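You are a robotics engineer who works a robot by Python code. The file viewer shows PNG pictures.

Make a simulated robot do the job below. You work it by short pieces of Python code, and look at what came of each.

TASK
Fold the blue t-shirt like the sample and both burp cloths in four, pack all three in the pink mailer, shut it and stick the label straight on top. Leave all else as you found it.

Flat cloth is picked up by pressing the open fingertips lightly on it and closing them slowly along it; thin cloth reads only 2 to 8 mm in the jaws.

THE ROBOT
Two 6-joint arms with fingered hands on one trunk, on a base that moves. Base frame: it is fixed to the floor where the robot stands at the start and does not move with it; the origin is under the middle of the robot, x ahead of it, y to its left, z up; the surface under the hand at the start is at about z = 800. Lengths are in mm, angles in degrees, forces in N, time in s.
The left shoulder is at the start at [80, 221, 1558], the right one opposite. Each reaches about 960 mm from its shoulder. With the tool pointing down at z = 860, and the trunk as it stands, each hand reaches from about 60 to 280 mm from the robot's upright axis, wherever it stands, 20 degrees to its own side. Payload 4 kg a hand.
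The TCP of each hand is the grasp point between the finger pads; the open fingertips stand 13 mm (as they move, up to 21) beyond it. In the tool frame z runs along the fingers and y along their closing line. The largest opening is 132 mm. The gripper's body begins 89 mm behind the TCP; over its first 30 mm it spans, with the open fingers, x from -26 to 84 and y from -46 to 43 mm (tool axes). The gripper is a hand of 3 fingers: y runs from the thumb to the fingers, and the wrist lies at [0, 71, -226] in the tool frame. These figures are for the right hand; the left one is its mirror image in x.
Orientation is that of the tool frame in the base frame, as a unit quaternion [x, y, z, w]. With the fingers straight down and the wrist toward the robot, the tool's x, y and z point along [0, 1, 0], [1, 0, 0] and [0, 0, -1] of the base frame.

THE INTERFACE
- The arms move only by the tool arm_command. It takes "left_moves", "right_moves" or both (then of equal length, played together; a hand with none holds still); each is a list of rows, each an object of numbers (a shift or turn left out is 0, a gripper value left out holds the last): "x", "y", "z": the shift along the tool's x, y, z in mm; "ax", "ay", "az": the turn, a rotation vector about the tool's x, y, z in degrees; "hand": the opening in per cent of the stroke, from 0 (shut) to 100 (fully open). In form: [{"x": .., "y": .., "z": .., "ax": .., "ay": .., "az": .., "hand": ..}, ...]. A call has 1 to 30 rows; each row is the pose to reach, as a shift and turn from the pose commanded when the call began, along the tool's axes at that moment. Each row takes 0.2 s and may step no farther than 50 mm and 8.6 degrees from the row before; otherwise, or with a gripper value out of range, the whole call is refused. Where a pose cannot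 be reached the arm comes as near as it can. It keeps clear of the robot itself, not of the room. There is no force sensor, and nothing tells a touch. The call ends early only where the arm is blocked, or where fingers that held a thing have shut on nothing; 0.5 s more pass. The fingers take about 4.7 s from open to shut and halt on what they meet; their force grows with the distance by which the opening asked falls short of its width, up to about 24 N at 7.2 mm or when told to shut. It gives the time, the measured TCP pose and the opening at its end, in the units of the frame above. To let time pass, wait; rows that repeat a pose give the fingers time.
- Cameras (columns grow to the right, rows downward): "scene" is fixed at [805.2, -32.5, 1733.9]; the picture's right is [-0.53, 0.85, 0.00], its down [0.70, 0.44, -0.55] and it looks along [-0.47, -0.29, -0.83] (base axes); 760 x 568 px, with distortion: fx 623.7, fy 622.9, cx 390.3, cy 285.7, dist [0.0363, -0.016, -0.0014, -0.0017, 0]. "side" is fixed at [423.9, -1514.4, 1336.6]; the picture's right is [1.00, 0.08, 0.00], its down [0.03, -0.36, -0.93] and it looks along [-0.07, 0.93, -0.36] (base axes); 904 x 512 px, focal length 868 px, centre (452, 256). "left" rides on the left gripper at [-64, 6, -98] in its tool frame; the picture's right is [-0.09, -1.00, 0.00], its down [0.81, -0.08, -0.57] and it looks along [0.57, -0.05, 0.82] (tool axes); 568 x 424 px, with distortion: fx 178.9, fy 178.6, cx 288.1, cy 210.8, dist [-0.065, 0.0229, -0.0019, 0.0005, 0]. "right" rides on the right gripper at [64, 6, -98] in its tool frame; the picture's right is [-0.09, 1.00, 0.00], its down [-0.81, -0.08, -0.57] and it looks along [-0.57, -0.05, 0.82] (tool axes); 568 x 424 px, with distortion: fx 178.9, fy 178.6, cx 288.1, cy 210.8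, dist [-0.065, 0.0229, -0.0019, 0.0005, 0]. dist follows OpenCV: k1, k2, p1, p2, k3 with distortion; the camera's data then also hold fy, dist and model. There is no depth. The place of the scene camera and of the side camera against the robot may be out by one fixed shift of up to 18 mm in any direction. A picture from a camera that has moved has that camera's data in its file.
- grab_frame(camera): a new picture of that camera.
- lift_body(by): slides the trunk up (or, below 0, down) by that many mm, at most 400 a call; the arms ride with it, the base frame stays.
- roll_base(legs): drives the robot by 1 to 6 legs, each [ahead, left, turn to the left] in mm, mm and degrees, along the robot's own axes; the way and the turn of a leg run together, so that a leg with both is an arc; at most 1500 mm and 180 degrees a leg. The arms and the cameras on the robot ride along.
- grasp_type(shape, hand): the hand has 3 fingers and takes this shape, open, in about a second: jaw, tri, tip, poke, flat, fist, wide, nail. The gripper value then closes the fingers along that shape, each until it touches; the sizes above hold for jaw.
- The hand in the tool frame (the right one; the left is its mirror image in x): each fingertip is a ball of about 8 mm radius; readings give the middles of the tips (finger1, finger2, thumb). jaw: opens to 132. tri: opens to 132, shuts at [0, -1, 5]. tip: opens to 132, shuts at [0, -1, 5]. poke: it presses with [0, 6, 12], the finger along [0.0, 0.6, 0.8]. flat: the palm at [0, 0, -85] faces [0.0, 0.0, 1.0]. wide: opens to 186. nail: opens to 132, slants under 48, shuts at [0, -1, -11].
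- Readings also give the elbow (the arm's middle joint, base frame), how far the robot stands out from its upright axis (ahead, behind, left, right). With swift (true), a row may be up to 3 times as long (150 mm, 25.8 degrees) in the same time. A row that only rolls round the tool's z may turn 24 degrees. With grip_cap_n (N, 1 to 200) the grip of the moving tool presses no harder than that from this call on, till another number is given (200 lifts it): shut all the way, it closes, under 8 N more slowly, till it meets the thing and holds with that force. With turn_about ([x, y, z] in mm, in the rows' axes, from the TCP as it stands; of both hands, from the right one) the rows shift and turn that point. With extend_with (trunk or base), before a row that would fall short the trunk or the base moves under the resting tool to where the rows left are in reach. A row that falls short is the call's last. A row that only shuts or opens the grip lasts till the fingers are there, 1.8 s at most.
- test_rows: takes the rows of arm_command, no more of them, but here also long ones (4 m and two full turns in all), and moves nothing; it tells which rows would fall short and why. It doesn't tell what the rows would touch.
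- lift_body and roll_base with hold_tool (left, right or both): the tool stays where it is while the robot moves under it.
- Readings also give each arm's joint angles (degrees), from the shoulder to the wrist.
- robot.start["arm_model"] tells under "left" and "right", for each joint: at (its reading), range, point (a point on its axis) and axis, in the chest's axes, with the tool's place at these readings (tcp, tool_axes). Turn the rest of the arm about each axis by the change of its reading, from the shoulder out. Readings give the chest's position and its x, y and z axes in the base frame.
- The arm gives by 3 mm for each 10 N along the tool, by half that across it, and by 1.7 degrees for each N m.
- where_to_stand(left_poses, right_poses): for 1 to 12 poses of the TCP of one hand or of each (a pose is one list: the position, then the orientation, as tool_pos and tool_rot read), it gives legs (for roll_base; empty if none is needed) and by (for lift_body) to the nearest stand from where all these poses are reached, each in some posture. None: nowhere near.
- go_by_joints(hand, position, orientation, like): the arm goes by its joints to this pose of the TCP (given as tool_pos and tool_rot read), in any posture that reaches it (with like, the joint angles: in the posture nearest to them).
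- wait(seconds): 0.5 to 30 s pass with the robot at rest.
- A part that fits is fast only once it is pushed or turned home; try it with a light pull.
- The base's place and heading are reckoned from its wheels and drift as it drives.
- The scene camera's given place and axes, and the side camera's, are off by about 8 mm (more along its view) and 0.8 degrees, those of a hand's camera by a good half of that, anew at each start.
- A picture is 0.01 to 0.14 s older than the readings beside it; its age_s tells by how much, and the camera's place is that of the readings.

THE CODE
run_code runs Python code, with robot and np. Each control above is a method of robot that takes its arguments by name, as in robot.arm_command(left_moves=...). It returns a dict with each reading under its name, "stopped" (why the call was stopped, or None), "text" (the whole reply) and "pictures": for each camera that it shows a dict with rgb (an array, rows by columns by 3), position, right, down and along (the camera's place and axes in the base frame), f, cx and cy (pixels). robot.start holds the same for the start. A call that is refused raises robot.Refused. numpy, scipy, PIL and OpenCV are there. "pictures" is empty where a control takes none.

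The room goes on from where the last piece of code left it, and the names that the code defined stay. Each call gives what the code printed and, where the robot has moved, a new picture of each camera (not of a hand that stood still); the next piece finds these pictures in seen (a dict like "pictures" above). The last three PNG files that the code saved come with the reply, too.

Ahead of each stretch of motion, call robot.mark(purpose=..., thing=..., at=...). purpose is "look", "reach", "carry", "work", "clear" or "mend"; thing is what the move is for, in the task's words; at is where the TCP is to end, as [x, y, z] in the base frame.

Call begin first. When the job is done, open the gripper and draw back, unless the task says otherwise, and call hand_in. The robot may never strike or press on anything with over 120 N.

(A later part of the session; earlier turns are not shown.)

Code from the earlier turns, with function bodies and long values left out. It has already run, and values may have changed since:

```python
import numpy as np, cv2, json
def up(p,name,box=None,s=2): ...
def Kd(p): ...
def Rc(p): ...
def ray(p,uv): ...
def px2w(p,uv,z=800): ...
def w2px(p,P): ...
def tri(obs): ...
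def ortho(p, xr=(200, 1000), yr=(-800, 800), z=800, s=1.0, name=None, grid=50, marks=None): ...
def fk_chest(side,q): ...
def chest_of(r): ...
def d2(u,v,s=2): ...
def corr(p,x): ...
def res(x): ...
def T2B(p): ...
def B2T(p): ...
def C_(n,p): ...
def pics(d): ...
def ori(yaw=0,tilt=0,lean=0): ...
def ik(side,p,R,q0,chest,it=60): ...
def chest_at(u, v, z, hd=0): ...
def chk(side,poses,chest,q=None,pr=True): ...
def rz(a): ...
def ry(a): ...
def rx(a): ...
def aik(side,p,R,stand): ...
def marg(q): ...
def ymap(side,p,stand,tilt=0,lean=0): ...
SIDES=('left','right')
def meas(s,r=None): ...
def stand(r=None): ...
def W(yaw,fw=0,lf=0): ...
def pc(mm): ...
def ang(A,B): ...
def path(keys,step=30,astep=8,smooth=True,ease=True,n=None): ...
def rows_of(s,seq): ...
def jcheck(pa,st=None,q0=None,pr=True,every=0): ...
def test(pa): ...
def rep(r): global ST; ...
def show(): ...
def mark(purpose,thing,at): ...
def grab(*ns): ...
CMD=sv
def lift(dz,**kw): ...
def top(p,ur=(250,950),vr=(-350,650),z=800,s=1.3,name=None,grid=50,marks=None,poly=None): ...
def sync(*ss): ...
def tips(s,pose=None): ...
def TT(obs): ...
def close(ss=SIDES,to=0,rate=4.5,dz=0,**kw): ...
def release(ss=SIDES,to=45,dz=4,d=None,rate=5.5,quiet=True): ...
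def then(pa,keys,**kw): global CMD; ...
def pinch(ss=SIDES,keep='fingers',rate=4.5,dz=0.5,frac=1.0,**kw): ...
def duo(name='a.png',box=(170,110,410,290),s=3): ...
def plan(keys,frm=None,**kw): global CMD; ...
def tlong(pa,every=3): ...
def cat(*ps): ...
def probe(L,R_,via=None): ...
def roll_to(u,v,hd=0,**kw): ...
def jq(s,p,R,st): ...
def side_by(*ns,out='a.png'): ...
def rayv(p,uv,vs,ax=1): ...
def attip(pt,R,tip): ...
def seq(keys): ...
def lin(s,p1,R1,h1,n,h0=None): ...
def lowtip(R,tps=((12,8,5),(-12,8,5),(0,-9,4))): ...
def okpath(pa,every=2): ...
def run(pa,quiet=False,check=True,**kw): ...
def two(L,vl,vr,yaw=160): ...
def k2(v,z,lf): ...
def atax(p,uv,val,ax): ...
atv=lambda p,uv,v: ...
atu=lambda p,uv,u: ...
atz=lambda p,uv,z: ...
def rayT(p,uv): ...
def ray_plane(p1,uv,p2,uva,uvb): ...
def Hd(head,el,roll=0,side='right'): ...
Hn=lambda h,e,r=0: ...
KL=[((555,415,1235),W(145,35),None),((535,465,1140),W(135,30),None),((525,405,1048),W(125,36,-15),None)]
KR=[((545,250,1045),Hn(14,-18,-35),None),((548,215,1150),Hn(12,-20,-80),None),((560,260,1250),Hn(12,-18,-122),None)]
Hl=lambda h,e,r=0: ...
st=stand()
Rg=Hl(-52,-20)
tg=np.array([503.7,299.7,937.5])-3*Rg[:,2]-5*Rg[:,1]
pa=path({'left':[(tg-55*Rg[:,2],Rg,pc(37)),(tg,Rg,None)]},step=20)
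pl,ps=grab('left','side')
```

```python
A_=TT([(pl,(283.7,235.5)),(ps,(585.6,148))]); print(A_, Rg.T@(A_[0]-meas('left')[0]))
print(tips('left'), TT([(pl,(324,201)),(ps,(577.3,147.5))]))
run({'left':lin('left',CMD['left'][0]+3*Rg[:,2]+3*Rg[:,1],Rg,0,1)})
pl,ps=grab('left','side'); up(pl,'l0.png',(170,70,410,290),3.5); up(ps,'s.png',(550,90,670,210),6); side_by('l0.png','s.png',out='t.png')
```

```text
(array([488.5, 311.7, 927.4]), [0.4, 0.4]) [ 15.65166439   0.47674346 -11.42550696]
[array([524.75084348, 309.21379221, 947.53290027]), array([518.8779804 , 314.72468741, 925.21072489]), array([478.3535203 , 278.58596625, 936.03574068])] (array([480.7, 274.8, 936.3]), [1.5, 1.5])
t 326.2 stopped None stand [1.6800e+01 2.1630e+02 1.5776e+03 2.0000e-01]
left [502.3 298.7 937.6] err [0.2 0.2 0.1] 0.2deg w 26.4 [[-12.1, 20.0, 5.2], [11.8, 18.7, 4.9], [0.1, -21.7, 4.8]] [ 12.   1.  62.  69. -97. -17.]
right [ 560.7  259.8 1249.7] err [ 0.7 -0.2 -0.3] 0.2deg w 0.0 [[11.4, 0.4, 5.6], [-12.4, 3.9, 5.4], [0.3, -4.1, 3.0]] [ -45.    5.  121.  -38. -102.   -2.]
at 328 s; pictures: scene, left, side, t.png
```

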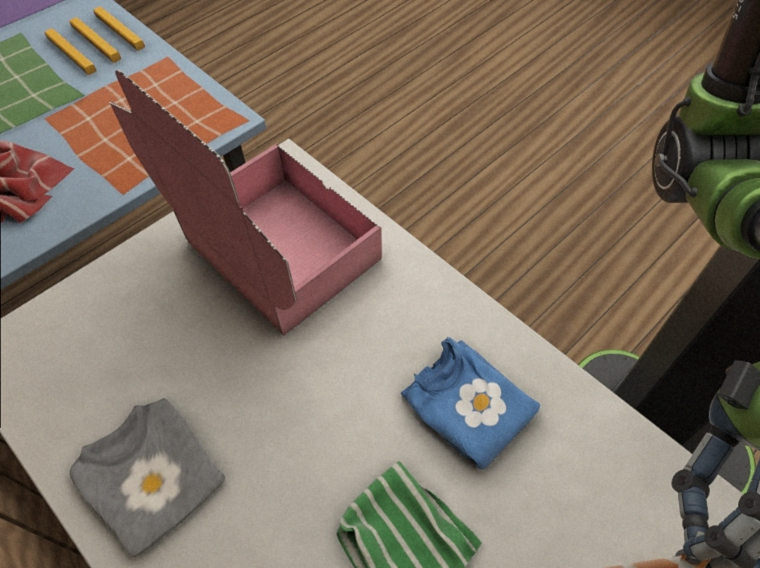

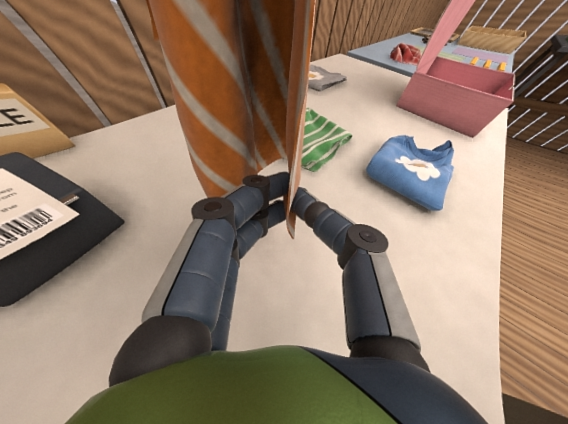

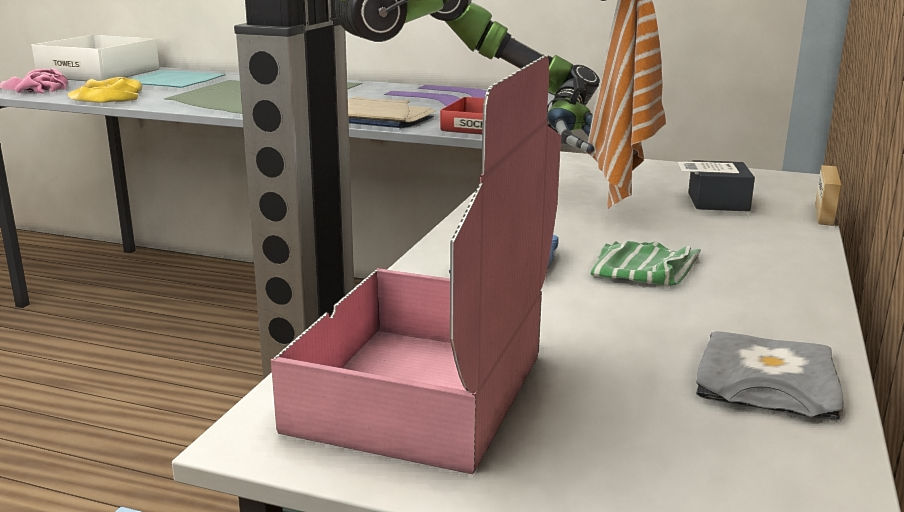

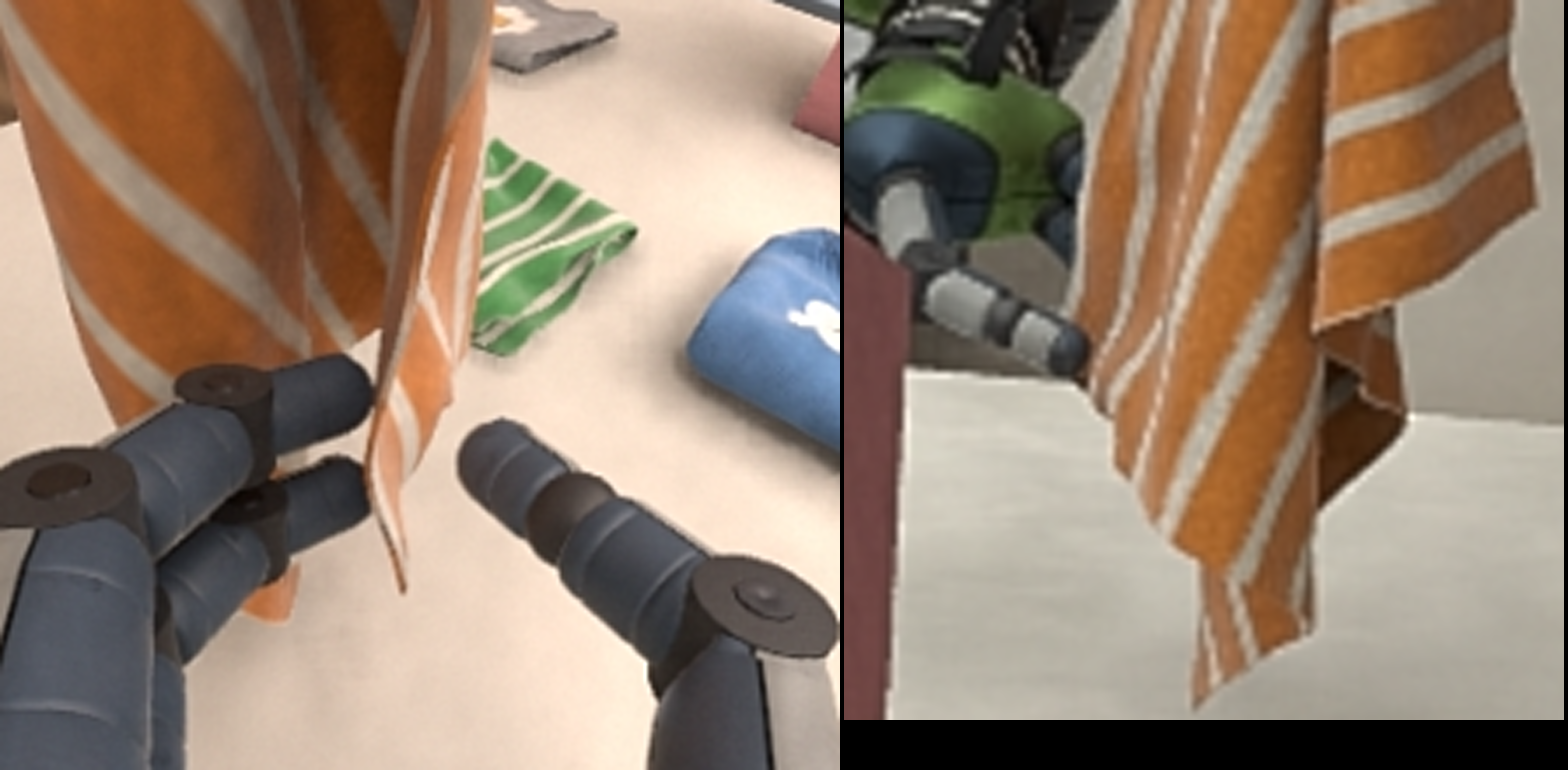

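```python
mark('carry','orange burp cloth',[470,530,1125])
KL=[((485,380,985),Hl(-40,-20,15),None),((478,462,1040),Hl(-25,-24,45),None),((470,531,1125),W(0,60),None)]
KR=[((540,245,1262),Hn(12,-18,-115),None),((510,235,1245),Hn(8,-20,-105),None),((470,214,1125),W(0,60),None)]
pa=path({'left':KL,'right':KR},step=26)
print([round(np.linalg.norm(a[0]-b[0])) for a,b in zip(pa['left'],pa['right'])]); jcheck(pa,every=4)
```

```text
[319, 318, 316, 314, 312, 310, 309, 308, 306, 303, 302, 304, 311, 317]
   left 0 [499. 309. 943.] [ 14.  -0.  65.  68. -97. -17.]
   left 4 [483. 395. 994.] [  26.  -10.   89.   58. -100.  -19.]
   left 8 [ 477.  474. 1051.] [ 32. -17. 112.  39. -97. -25.]
   left 12 [ 471.  526. 1116.] [ 25. -21. 130.  12. -93. -23.]
left 14 rows; reach margin 75 joint margin 15 (row 13) max jump 7 end [ 24. -22. 132.   8. -92. -22.]
   right 0 [ 558.  258. 1253.] [ -44.    4.  122.  -37. -103.   -2.]
   right 4 [ 535.  243. 1261.] [ -44.    2.  128.  -32. -106.    4.]
   right 8 [ 504.  233. 1238.] [ -46.   -2.  130.  -26. -108.   19.]
   right 12 [ 474.  216. 1141.] [ -46.   -9.  124.  -16. -100.   40.]
right 14 rows; reach margin 306 joint margin 8 (row 8) max jump 5 end [-46. -10. 123. -14. -98.  42.]
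at 328 s; pictures: none, as the robot has not moved
```

```python
run(pa); robot.wait(seconds=1.0)
pl,pr,ps,pc_=grab('left','right','side','scene'); up(ps,'s.png',(470,0,730,260),4)
```

```text
t 331.7 stopped None stand [1.6700e+01 2.1630e+02 1.5776e+03 2.0000e-01]
left [ 470.1  531.5 1124.3] err [ 0.1  0.5 -0.7] 0.3deg w 0.0 [[-11.9, 1.2, 5.0], [12.0, 2.3, 6.0], [0.1, -6.4, 4.8]] [ 24. -22. 132.   8. -92. -23.]
right [ 470.2  213.5 1124.4] err [ 0.2 -0.5 -0.6] 0.3deg w 0.0 [[11.3, 0.7, 6.1], [-12.3, 3.5, 4.6], [0.3, -4.1, 3.0]] [-46. -10. 123. -15. -98.  42.]
at 334 s; pictures: scene, right, left, side, s.png
```

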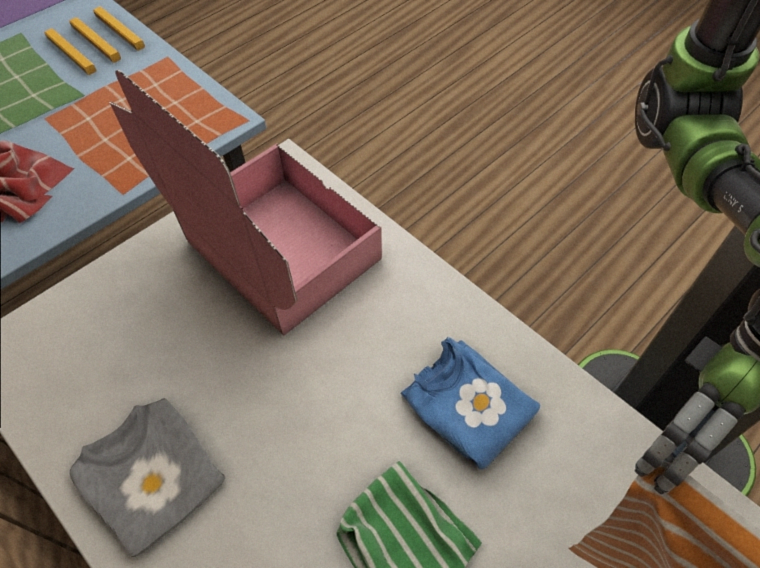

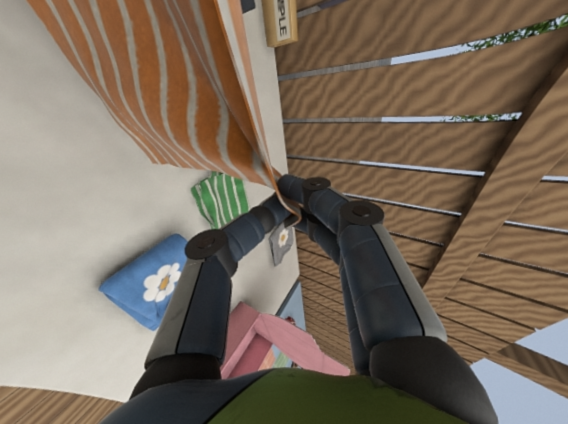

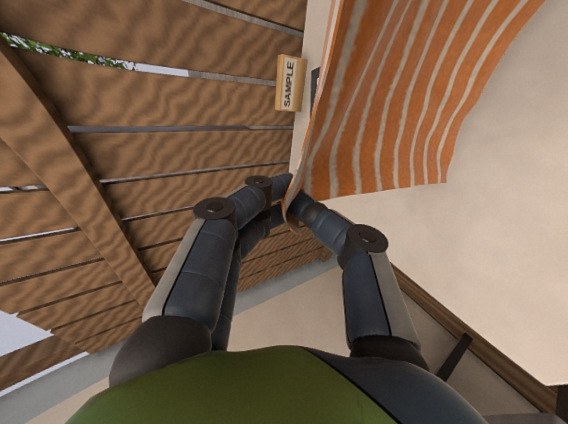

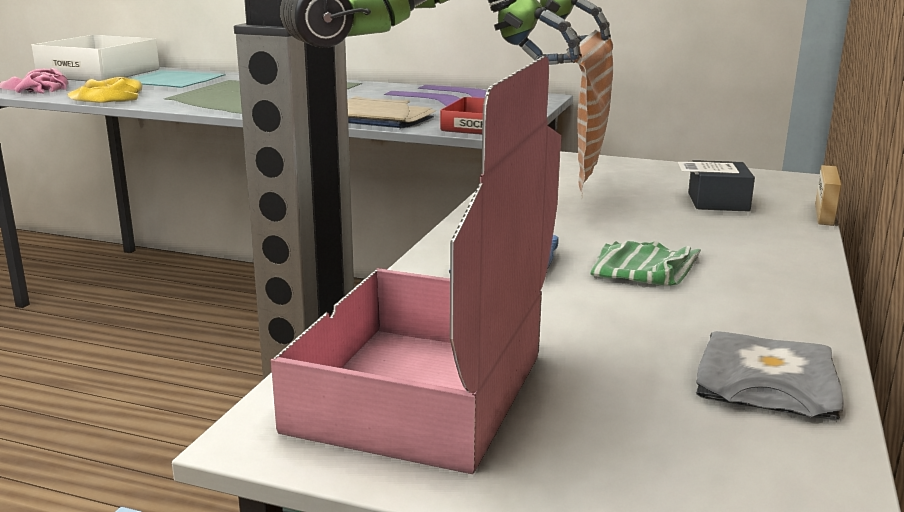

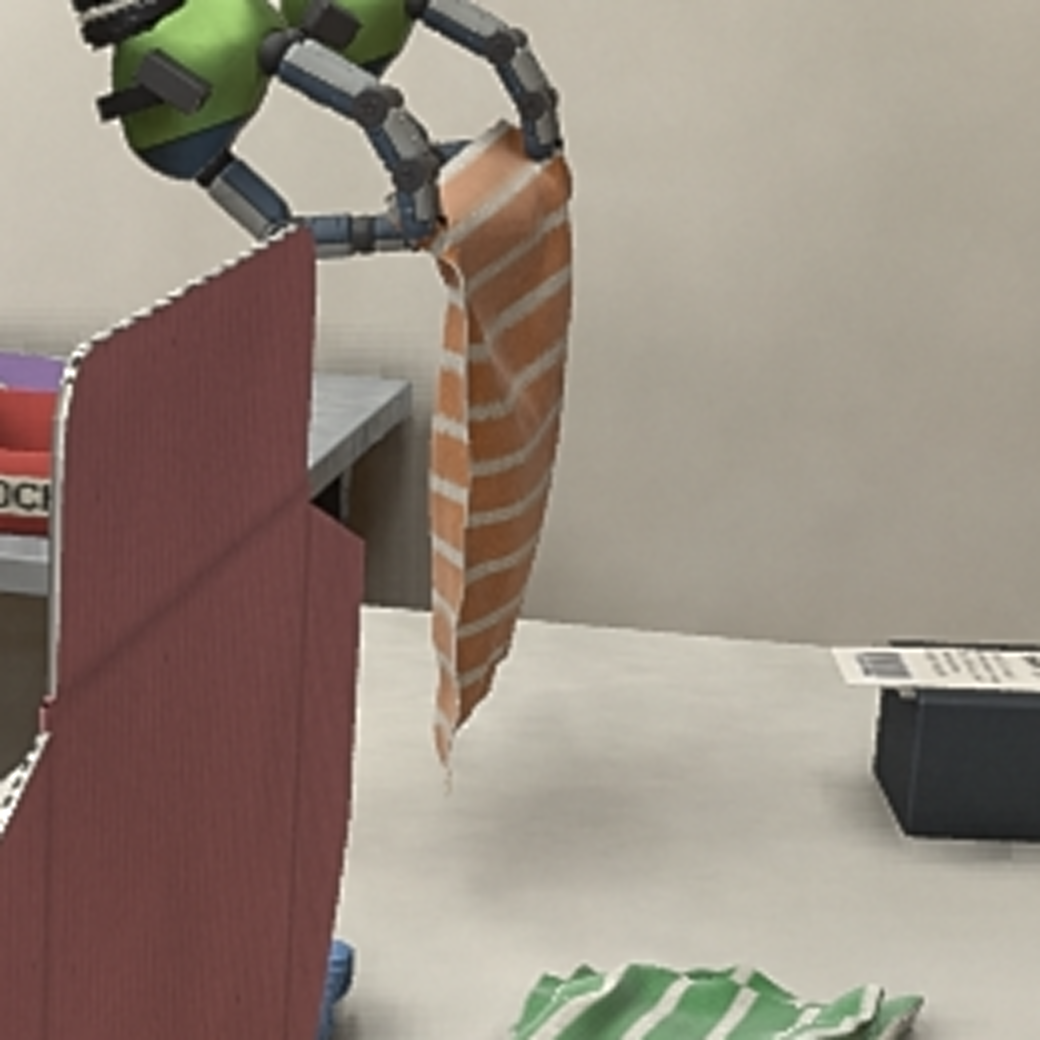

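```python
print(TT([(ps,(582,197)),(pc_,(569,548))]), atu(pl,(446,182),470), TT([(ps,(582,197)),(pr,(154,163))]))
mark('work','orange burp cloth',[590,531,928])
def two2(L,vl,vr): return {'left':[((u,vl,z),W(0,f),None) for u,z,f in L],'right':[((u,vr,z),W(0,f),None) for u,z,f in L]}
pa=path(two2([(405,1092,58),(432,1066,55),(478,1022,50),(590,928,40)],531,214),step=20)
jcheck(pa); run(pa)
pl,pr,ps,pc_=grab('left','right','side','scene')
top(pl,(330,700),(150,620),801,1.6,'tl.png'); top(pr,(330,700),(150,620),801,1.6,'tr.png'); side_by('tl.png','tr.png',out='t.png'); up(ps,'s.png',(520,100,740,260),4)
```

```text
(array([506.8, 206.2, 858.3]), [0.6, 0.6]) [470. 556. 839.] (array([506.6, 205.6, 858.7]), [0.2, 0.2])
left 18 rows; reach margin 124 joint margin 12 (row 2) max jump 5 end [ 13.   5.  80.   0. -86. -13.]
right 18 rows; reach margin 94 joint margin 17 (row 0) max jump 6 end [-28.  13.  71.   0. -84.  29.]
NOT RUN [1, 3, 5, 7, 9, 11, 13, 15, 17] left hand would fall short: row 1, 2, 3 (row 1: the arm would meet the robot's body; short by 18.0 mm and 0.0 degrees; another posture of the arm reaches the last pose; with extend_with the robot looks for a place from which the rows are in reach)
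left 
Traceback (most recent call last):
  File "code118", line 5, in <module>
    jcheck(pa); run(pa)
                ~~~^^^^
  File "code67", line 11, in run
    if check and not okpath(pa): raise RuntimeError('path not in reach')
                                 ^^^^^^^^^^^^^^^^^^^^^^^^^^^^^^^^^^^^^^^
RuntimeError: path not in reach
at 334 s; pictures: scene, side
```

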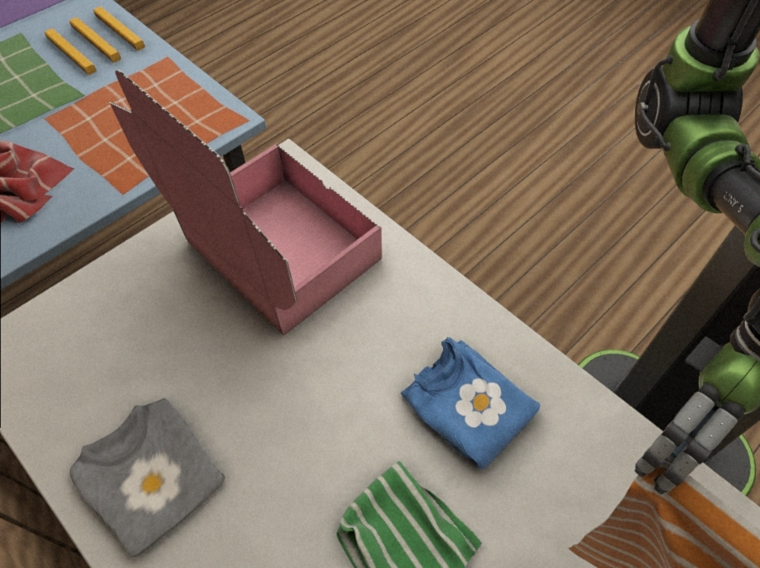

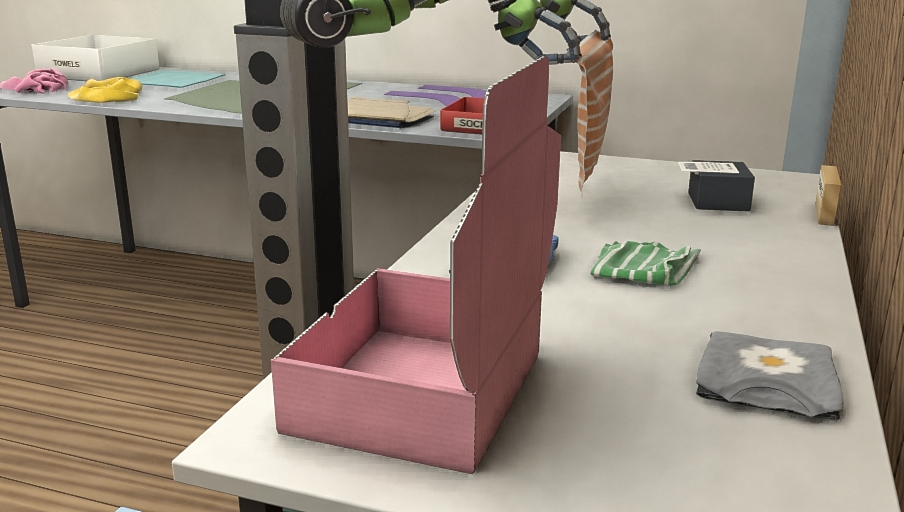

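```python
mark('carry','orange burp cloth',[410,531,1125])
s0=stand(); roll_to(s0[0]-62,s0[1],s0[3])
vl,vr=CMD['left'][0][1],CMD['right'][0][1]; print(CMD['left'][0],CMD['right'][0])
mark('work','orange burp cloth',[600,531,930])
pa=path(two2([(402,1088,56),(432,1066,54),(480,1030,50),(600,930,42)],vl,vr),step=20)
jcheck(pa); run(pa)
pl,pr,ps,pc_=grab('left','right','side','scene')
top(pl,(330,700),(150,620),801,1.6,'tl.png'); top(pr,(330,700),(150,620),801,1.6,'tr.png'); side_by('tl.png','tr.png',out='t.png'); up(ps,'s.png',(520,100,740,260),4)
```

```text
t 336.0 stopped None stand [-4.0600e+01  2.1610e+02  1.5776e+03  2.0000e-01]
left [ 410.6  531.6 1123.6] err [ 0.1  0.5 -0.7] 0.3deg w 0.0 [[-11.9, 1.2, 5.0], [12.0, 2.3, 6.0], [0.1, -6.4, 4.8]] [ 24. -22. 132.   8. -92. -23.]
right [ 410.7  213.1 1123.9] err [ 0.2 -0.5 -0.6] 0.2deg w 0.0 [[11.3, 0.7, 6.1], [-12.3, 3.5, 4.6], [0.3, -4.1, 3.0]] [-46. -10. 123. -14. -98.  42.]
[ 410.48061929  531.10368264 1124.3       ] [ 410.50708489  213.59444683 1124.5       ]
left 16 rows; reach margin 82 joint margin 16 (row 0) max jump 6 end [ 11.  15.  67.   0. -81. -12.]
right 16 rows; reach margin 53 joint margin 18 (row 0) max jump 7 end [-25.  23.  56.  -1. -77.  25.]
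t 340.6 stopped None stand [-4.0500e+01  2.1610e+02  1.5776e+03  2.0000e-01]
left [598.4 530.1 930.3] err [-1.6 -1.   0.3] 0.5deg w 0.0 [[-11.9, 1.2, 5.0], [12.0, 2.3, 6.0], [0.2, -4.5, 3.9]] [ 11.  15.  68.   1. -81. -11.]
right [598.1 212.9 930.2] err [-1.9 -0.7  0.2] 0.3deg w 0.0 [[11.3, 0.7, 6.1], [-12.3, 3.5, 4.6], [0.3, -4.1, 3.0]] [-25.  22.  58.  -1. -78.  25.]
at 341 s; pictures: scene, right, left, side, t.png, s.png
```

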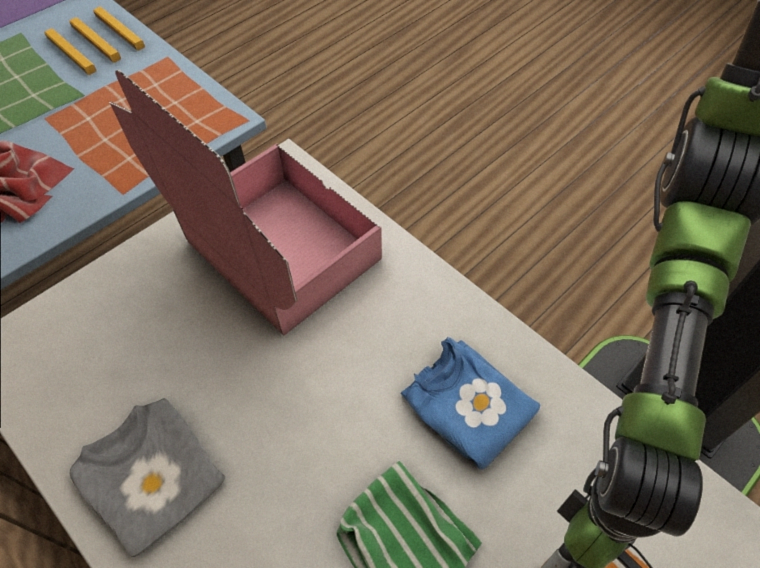

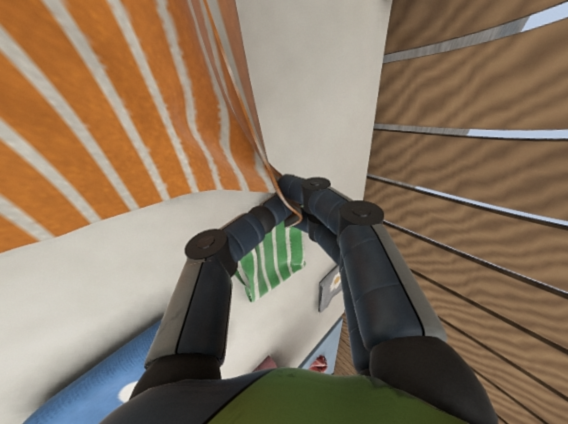

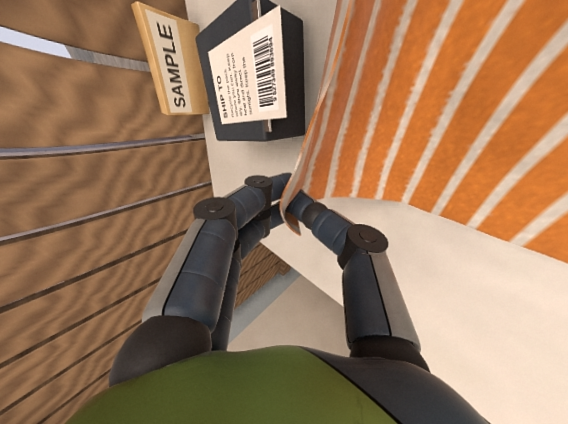

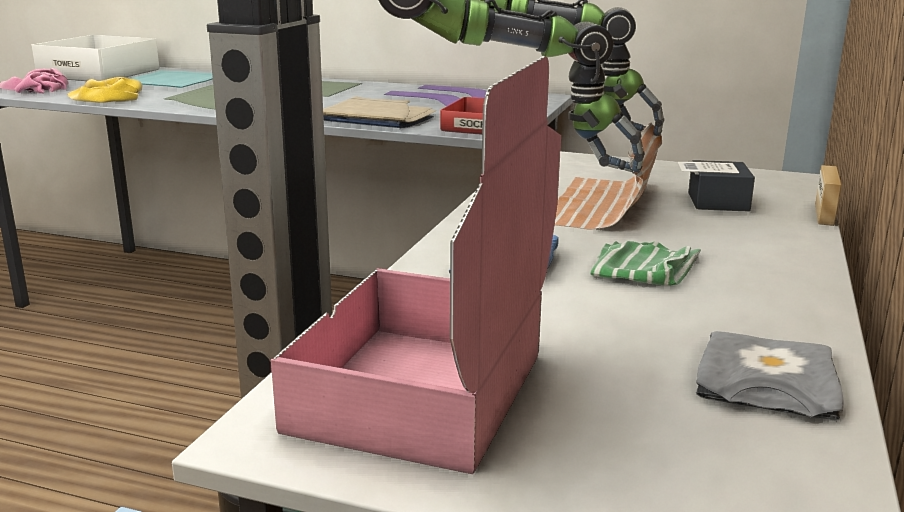

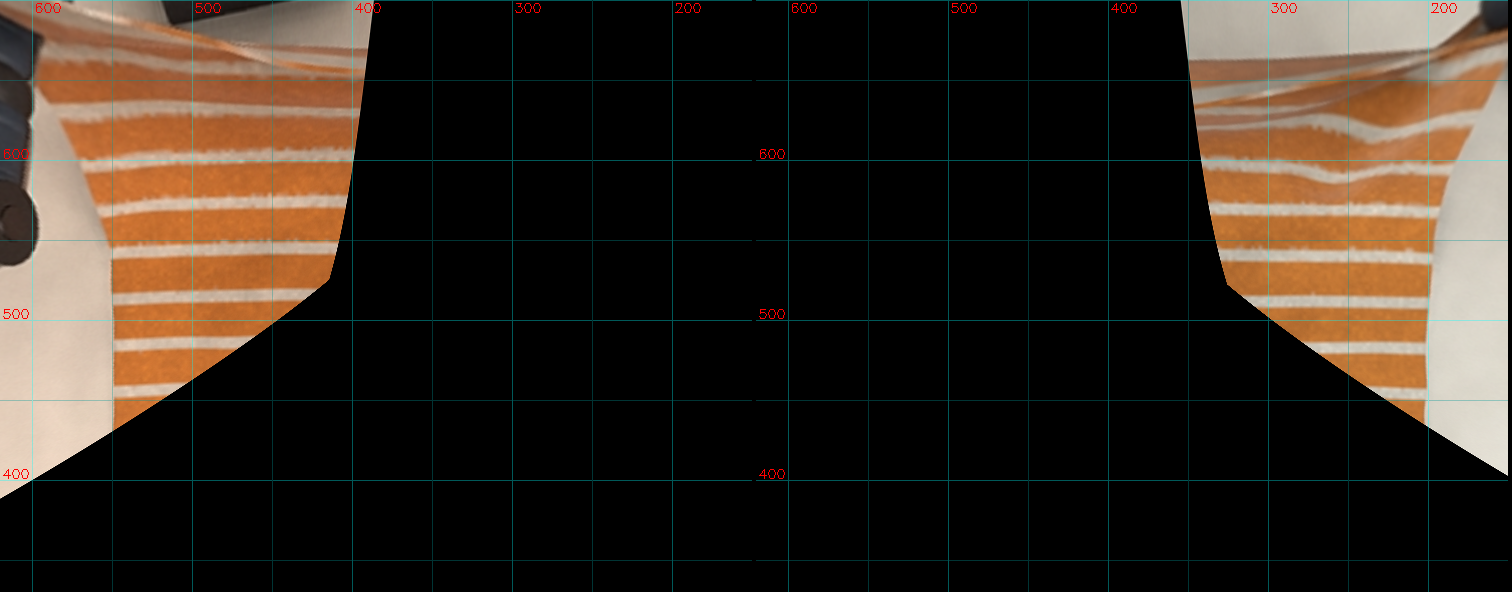

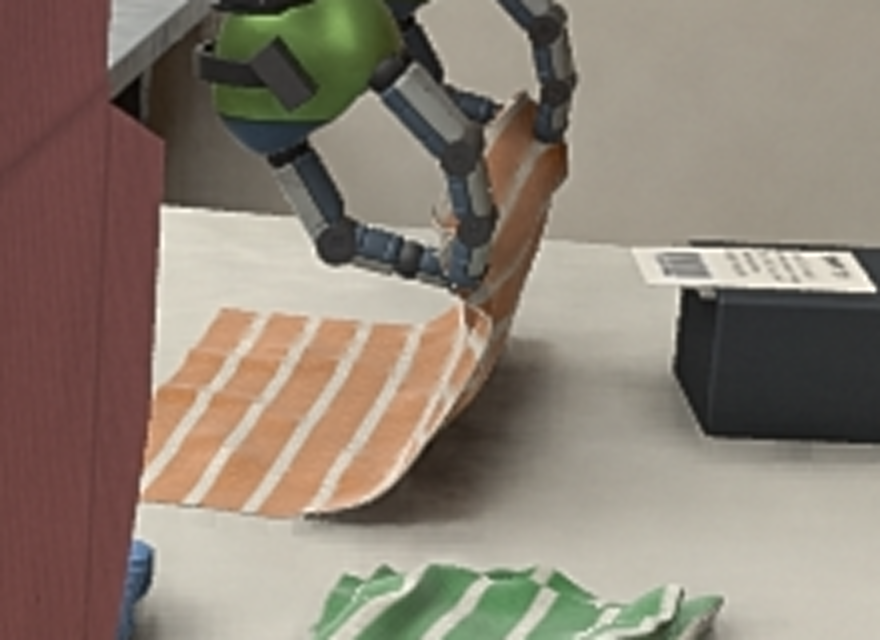

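```python
print(atz(ps,(575.5,177.5),801),atz(ps,(585,178.2),801),atz(ps,(598.5,179.5),801))
mark('work','orange burp cloth',[446,532,822])
pa=path(two2([(592,902,42),(560,886,42),(508,865,42),(462,838,40),(446,822,38)],532,215.5),step=17)
jcheck(pa); run(pa)
pl,pr,ps,pc_=grab('left','right','side','scene')
top(pl,(380,650),(300,620),803,2,'tl.png'); top(pr,(380,650),(130,450),803,2,'tr.png'); side_by('tl.png','tr.png',out='t.png'); up(ps,'s.png',(520,120,740,260),4)
```

```text
[429.6 541.5 801. ] [451.1 543.1 801. ] [482.  542.8 801. ]
left 13 rows; reach margin 69 joint margin 37 (row 0) max jump 3 end [ 16.  -1.  70.  -1. -71. -16.]
right 13 rows; reach margin 40 joint margin 41 (row 0) max jump 4 end [-34.   8.  59.   1. -69.  34.]
t 344.0 stopped None stand [-4.0500e+01  2.1610e+02  1.5776e+03  2.0000e-01]
left [445.3 530.8 821.9] err [-0.7 -1.2 -0.1] 0.5deg w 0.0 [[-11.9, 1.2, 5.0], [12.0, 2.3, 6.0], [0.2, -4.5, 3.9]] [ 16.  -1.  70.  -0. -71. -16.]
right [444.9 213.9 822. ] err [-1.1 -1.6  0. ] 0.4deg w 0.0 [[11.3, 0.7, 6.1], [-12.3, 3.5, 4.6], [0.1, -4.0, 3.4]] [-34.   8.  60.   1. -69.  34.]
at 344 s; pictures: scene, right, left, side, t.png, s.png
```

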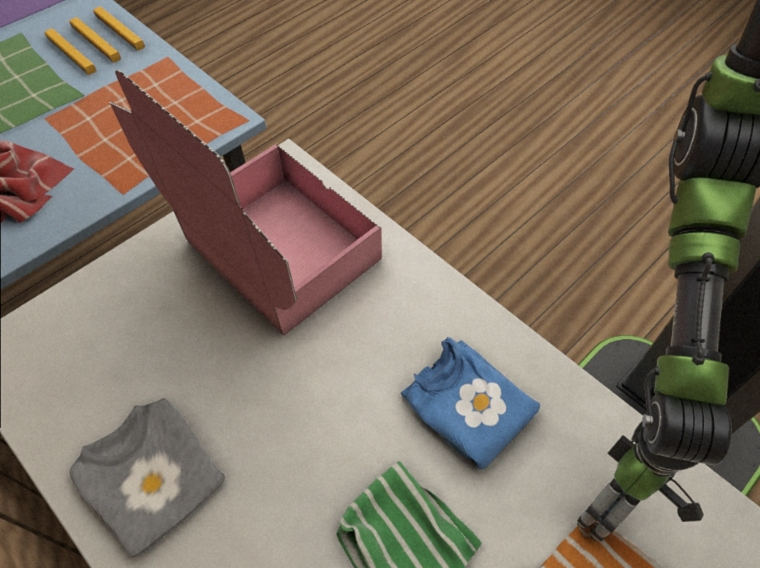

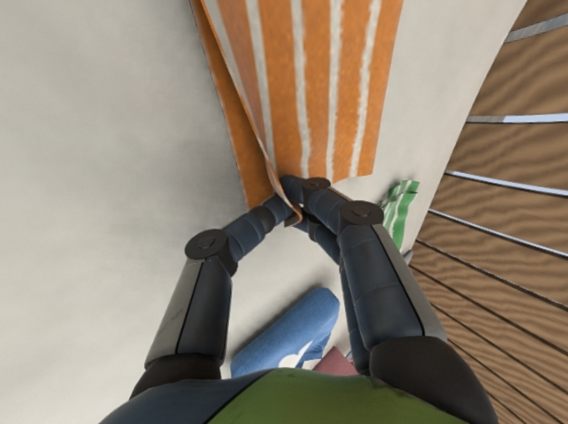

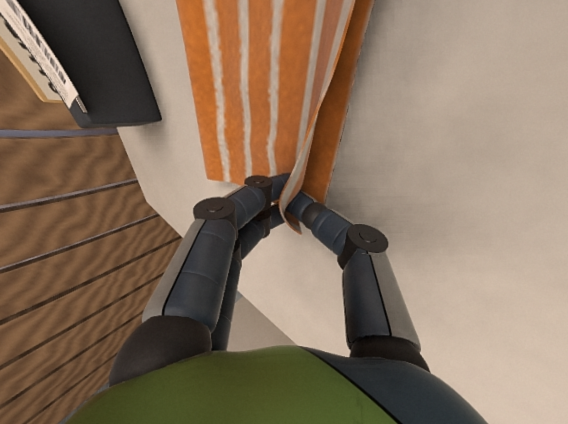

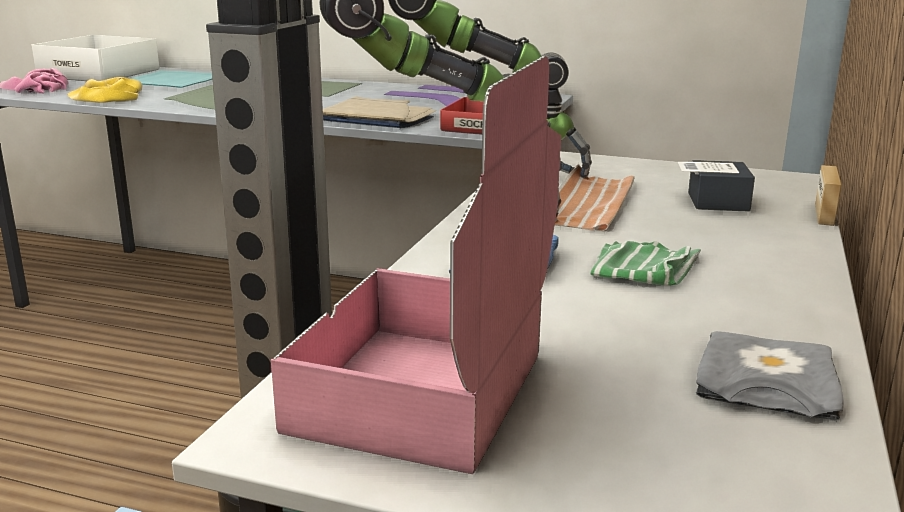

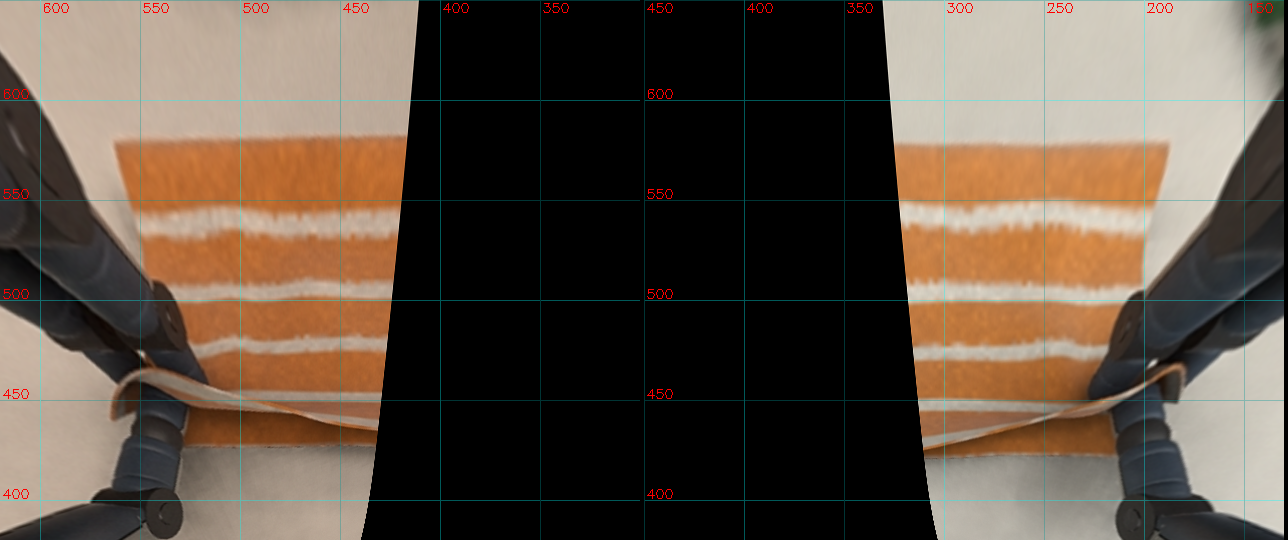

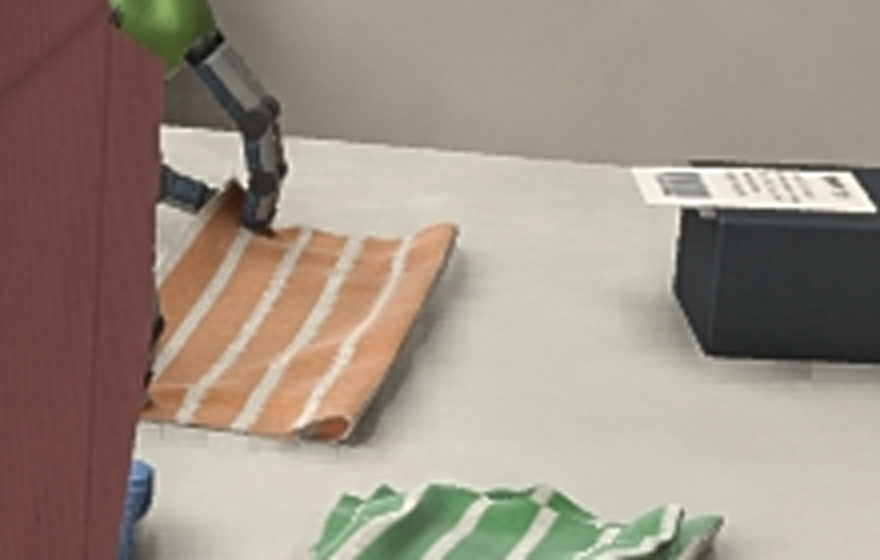

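```python
mark('clear','orange burp cloth',[400,520,900])
pa=release(SIDES,to=26,d=(-2,0,8))
p2=plan({'left':[((418,532,834),None,None),((400,525,862),None,None),((410,510,915),W(15,32),pc(40))],'right':[((418,215,834),None,None),((400,220,862),None,None),((420,225,915),W(-15,32),pc(40))]},frm=pa,step=22)
pa=cat(pa,p2); jcheck(pa); run(pa)
pl,pr,ps,pc_=grab('left','right','side','scene')
top(pl,(380,650),(300,620),803,2,'tl.png'); top(pr,(380,650),(130,450),803,2,'tr.png'); side_by('tl.png','tr.png',out='t.png'); up(ps,'s.png',(520,120,740,260),4)
```

```text
left 13 rows; reach margin 91 joint margin 20 (row 12) max jump 6 end [ 16.  -9.  95.   7. -96.  -4.]
right 13 rows; reach margin 61 joint margin 29 (row 12) max jump 6 end [-33.   0.  86.  12. -87.  45.]
t 347.1 stopped None stand [-4.0500e+01  2.1610e+02  1.5776e+03  2.0000e-01]
left [408.9 509.1 915.3] err [-1.1 -0.9  0.3] 0.5deg w 38.8 [[-11.8, 28.2, 5.0], [11.6, 28.2, 5.5], [0.0, -28.4, 5.0]] [ 16.  -8.  95.   8. -96.  -4.]
right [418.8 223.9 915.2] err [-1.2 -1.1  0.2] 0.2deg w 38.8 [[11.9, 28.2, 4.5], [-12.4, 28.5, 5.3], [0.3, -29.0, 3.4]] [-33.   0.  86.  12. -87.  45.]
at 347 s; pictures: scene, right, left, side, t.png, s.png
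```

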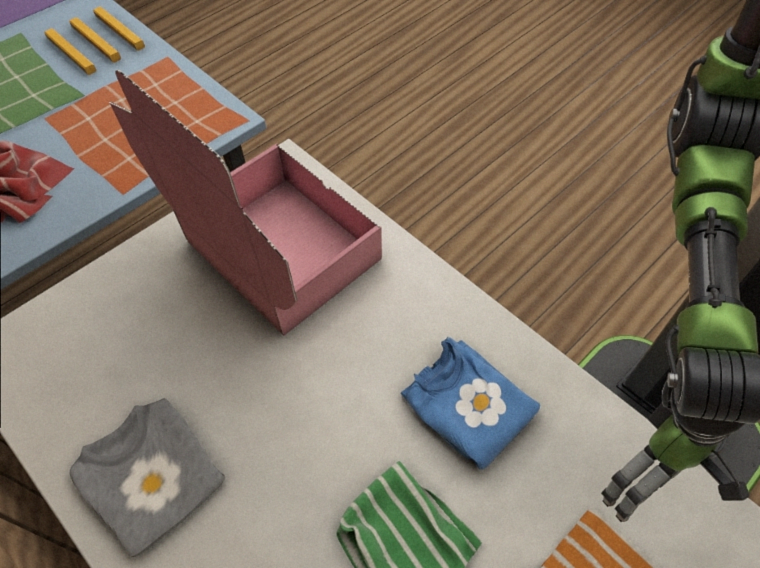

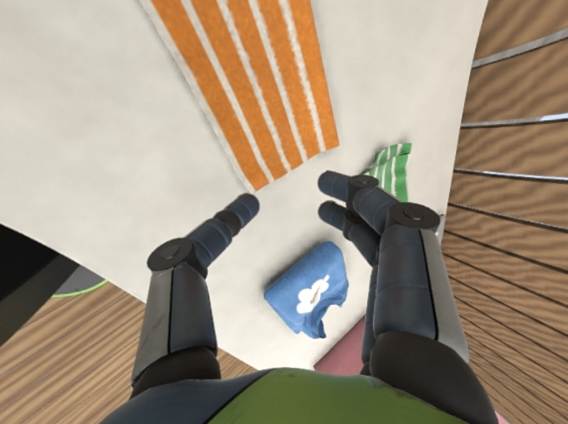

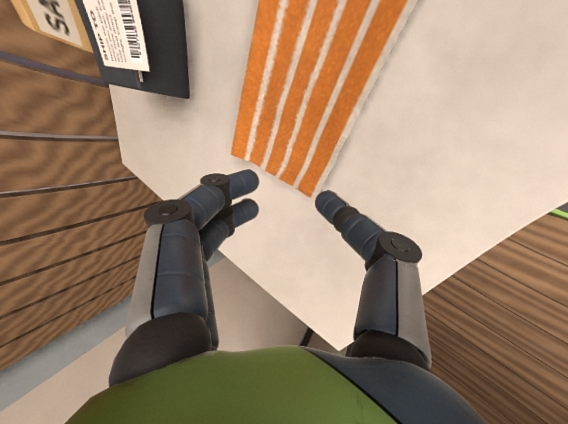

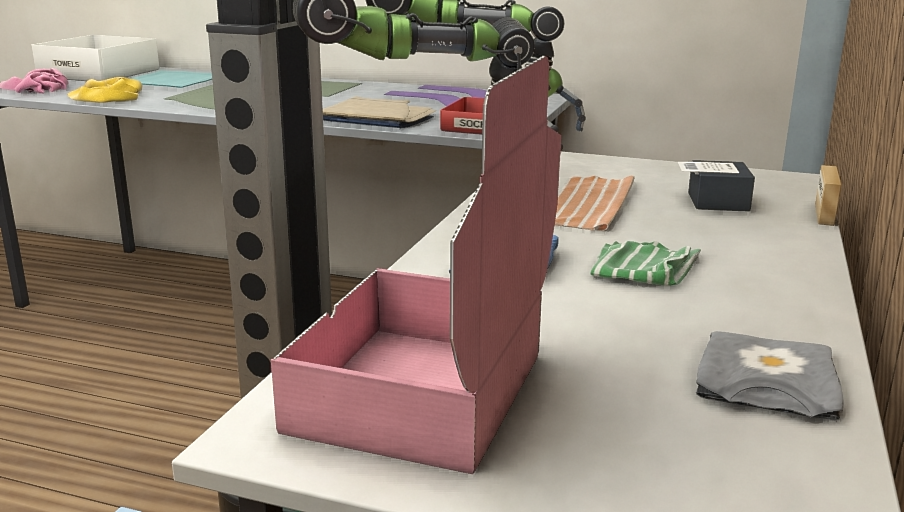

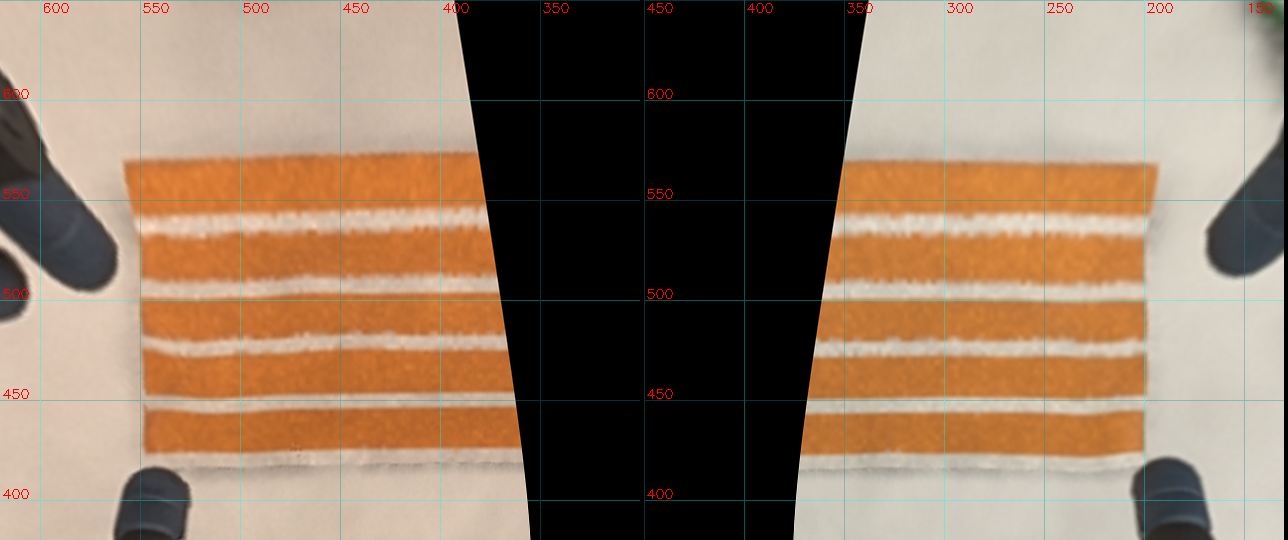

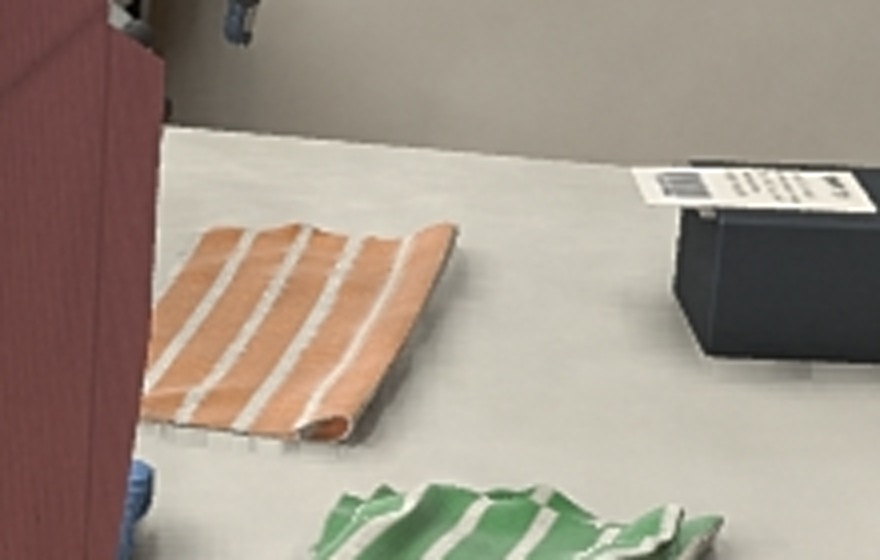

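```python
s0=stand()
for ch in (1440,1400,1360):
    st=(s0[0],s0[1],ch,s0[3])
    print(ch,[jq('right',np.array(p,float),R,st) for p,R in (((546,374.5,812),W(-90,-2)),((546,420,985),W(-90,0)),((546,210,828),W(-90,0,32)))])
    print(ch,[jq('left',np.array(p,float),R,st) for p,R in (((446,374.5,812),W(90,9)),((446,420,985),W(90,9)),((446,210,828),W(90,9,32)))])
```

```text
1440 [('far', 0), (array([-35.,  41.,  61.,  33., -78., 125.]), 64), (array([ -4.,  24.,  50.,  74., -81.,  76.]), 39)]
1440 [(array([  1.,  -2.,  93.,  40., -85.,  84.]), 172), (array([   8.,    3.,  117.,   44., -111.,   99.]), 280), (array([-38.,  13.,  78.,   1., -80., 125.]), 115)]
1400 [(array([-31.,  39.,  41.,  39., -64., 109.]), 22), (array([-35.,  42.,  65.,  32., -83., 128.]), 77), (array([ -4.,  21.,  61.,  73., -84.,  84.]), 65)]
1400 [(array([  1.,  -2., 100.,  40., -90.,  88.]), 201), (array([   8.,    6.,  121.,   47., -116.,  104.]), 300), (array([-38.,  13.,  85.,   1., -87., 125.]), 140)]
1360 [(array([-31.,  37.,  51.,  37., -71., 115.]), 42), (array([-35.,  43.,  69.,  32., -87., 131.]), 87), (array([ -4.,  20.,  70.,  72., -86.,  91.]), 90)]
1360 [(array([  1.,  -1., 106.,  40., -95.,  93.]), 228), (array([   8.,   10.,  124.,   49., -120.,  110.]), 317), (array([-38.,  14.,  91.,   1., -93., 125.]), 163)]
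at 347 s; pictures: none, as the robot has not moved
```

```python
mark('reach','orange burp cloth',[446,375,850])
RL=W(90,9); RR=W(-90,-2)
pa=path({'left':[((420,500,975),W(60,20),pc(48)),((446,374.5,1018),RL,pc(52))],'right':[((520,300,975),W(-65,10),pc(48)),((546,374.5,1018),RR,pc(52))]},step=28)
jcheck(pa); run(pa,quiet=True); lift(-168)
pl,pr,ps=grab('left','right','side')
top(pl,(380,640),(170,580),803,1.8,'tl.png'); top(pr,(380,640),(170,580),803,1.8,'tr.png'); side_by('tl.png','tr.png',out='t.png')
```

```text
left 13 rows; reach margin 182 joint margin 8 (row 6) max jump 11 end [  1.  -2. 104.  40. -94.  92.]
right 13 rows; reach margin 36 joint margin 28 (row 1) max jump 6 end [-31.  37.  49.  37. -69. 113.]
t 353.9 stopped None stand [-4.0500e+01  2.1610e+02  1.4095e+03  2.0000e-01]
left [444.2 374.6 852. ] err [-1.8  0.1  2. ] 0.3deg w 50.2 [[-11.8, 32.8, 4.9], [11.6, 33.5, 5.1], [0.2, -34.3, 4.1]] [  1.  -2. 105.  40. -94.  92.]
right [544.5 373.8 850.8] err [-1.5 -0.7  0.8] 0.1deg w 49.9 [[12.3, 32.9, 4.9], [-10.4, 32.8, 5.6], [0.5, -33.4, 3.7]] [-31.  37.  50.  37. -70. 114.]
at 354 s; pictures: scene, right, left, side, t.png
```

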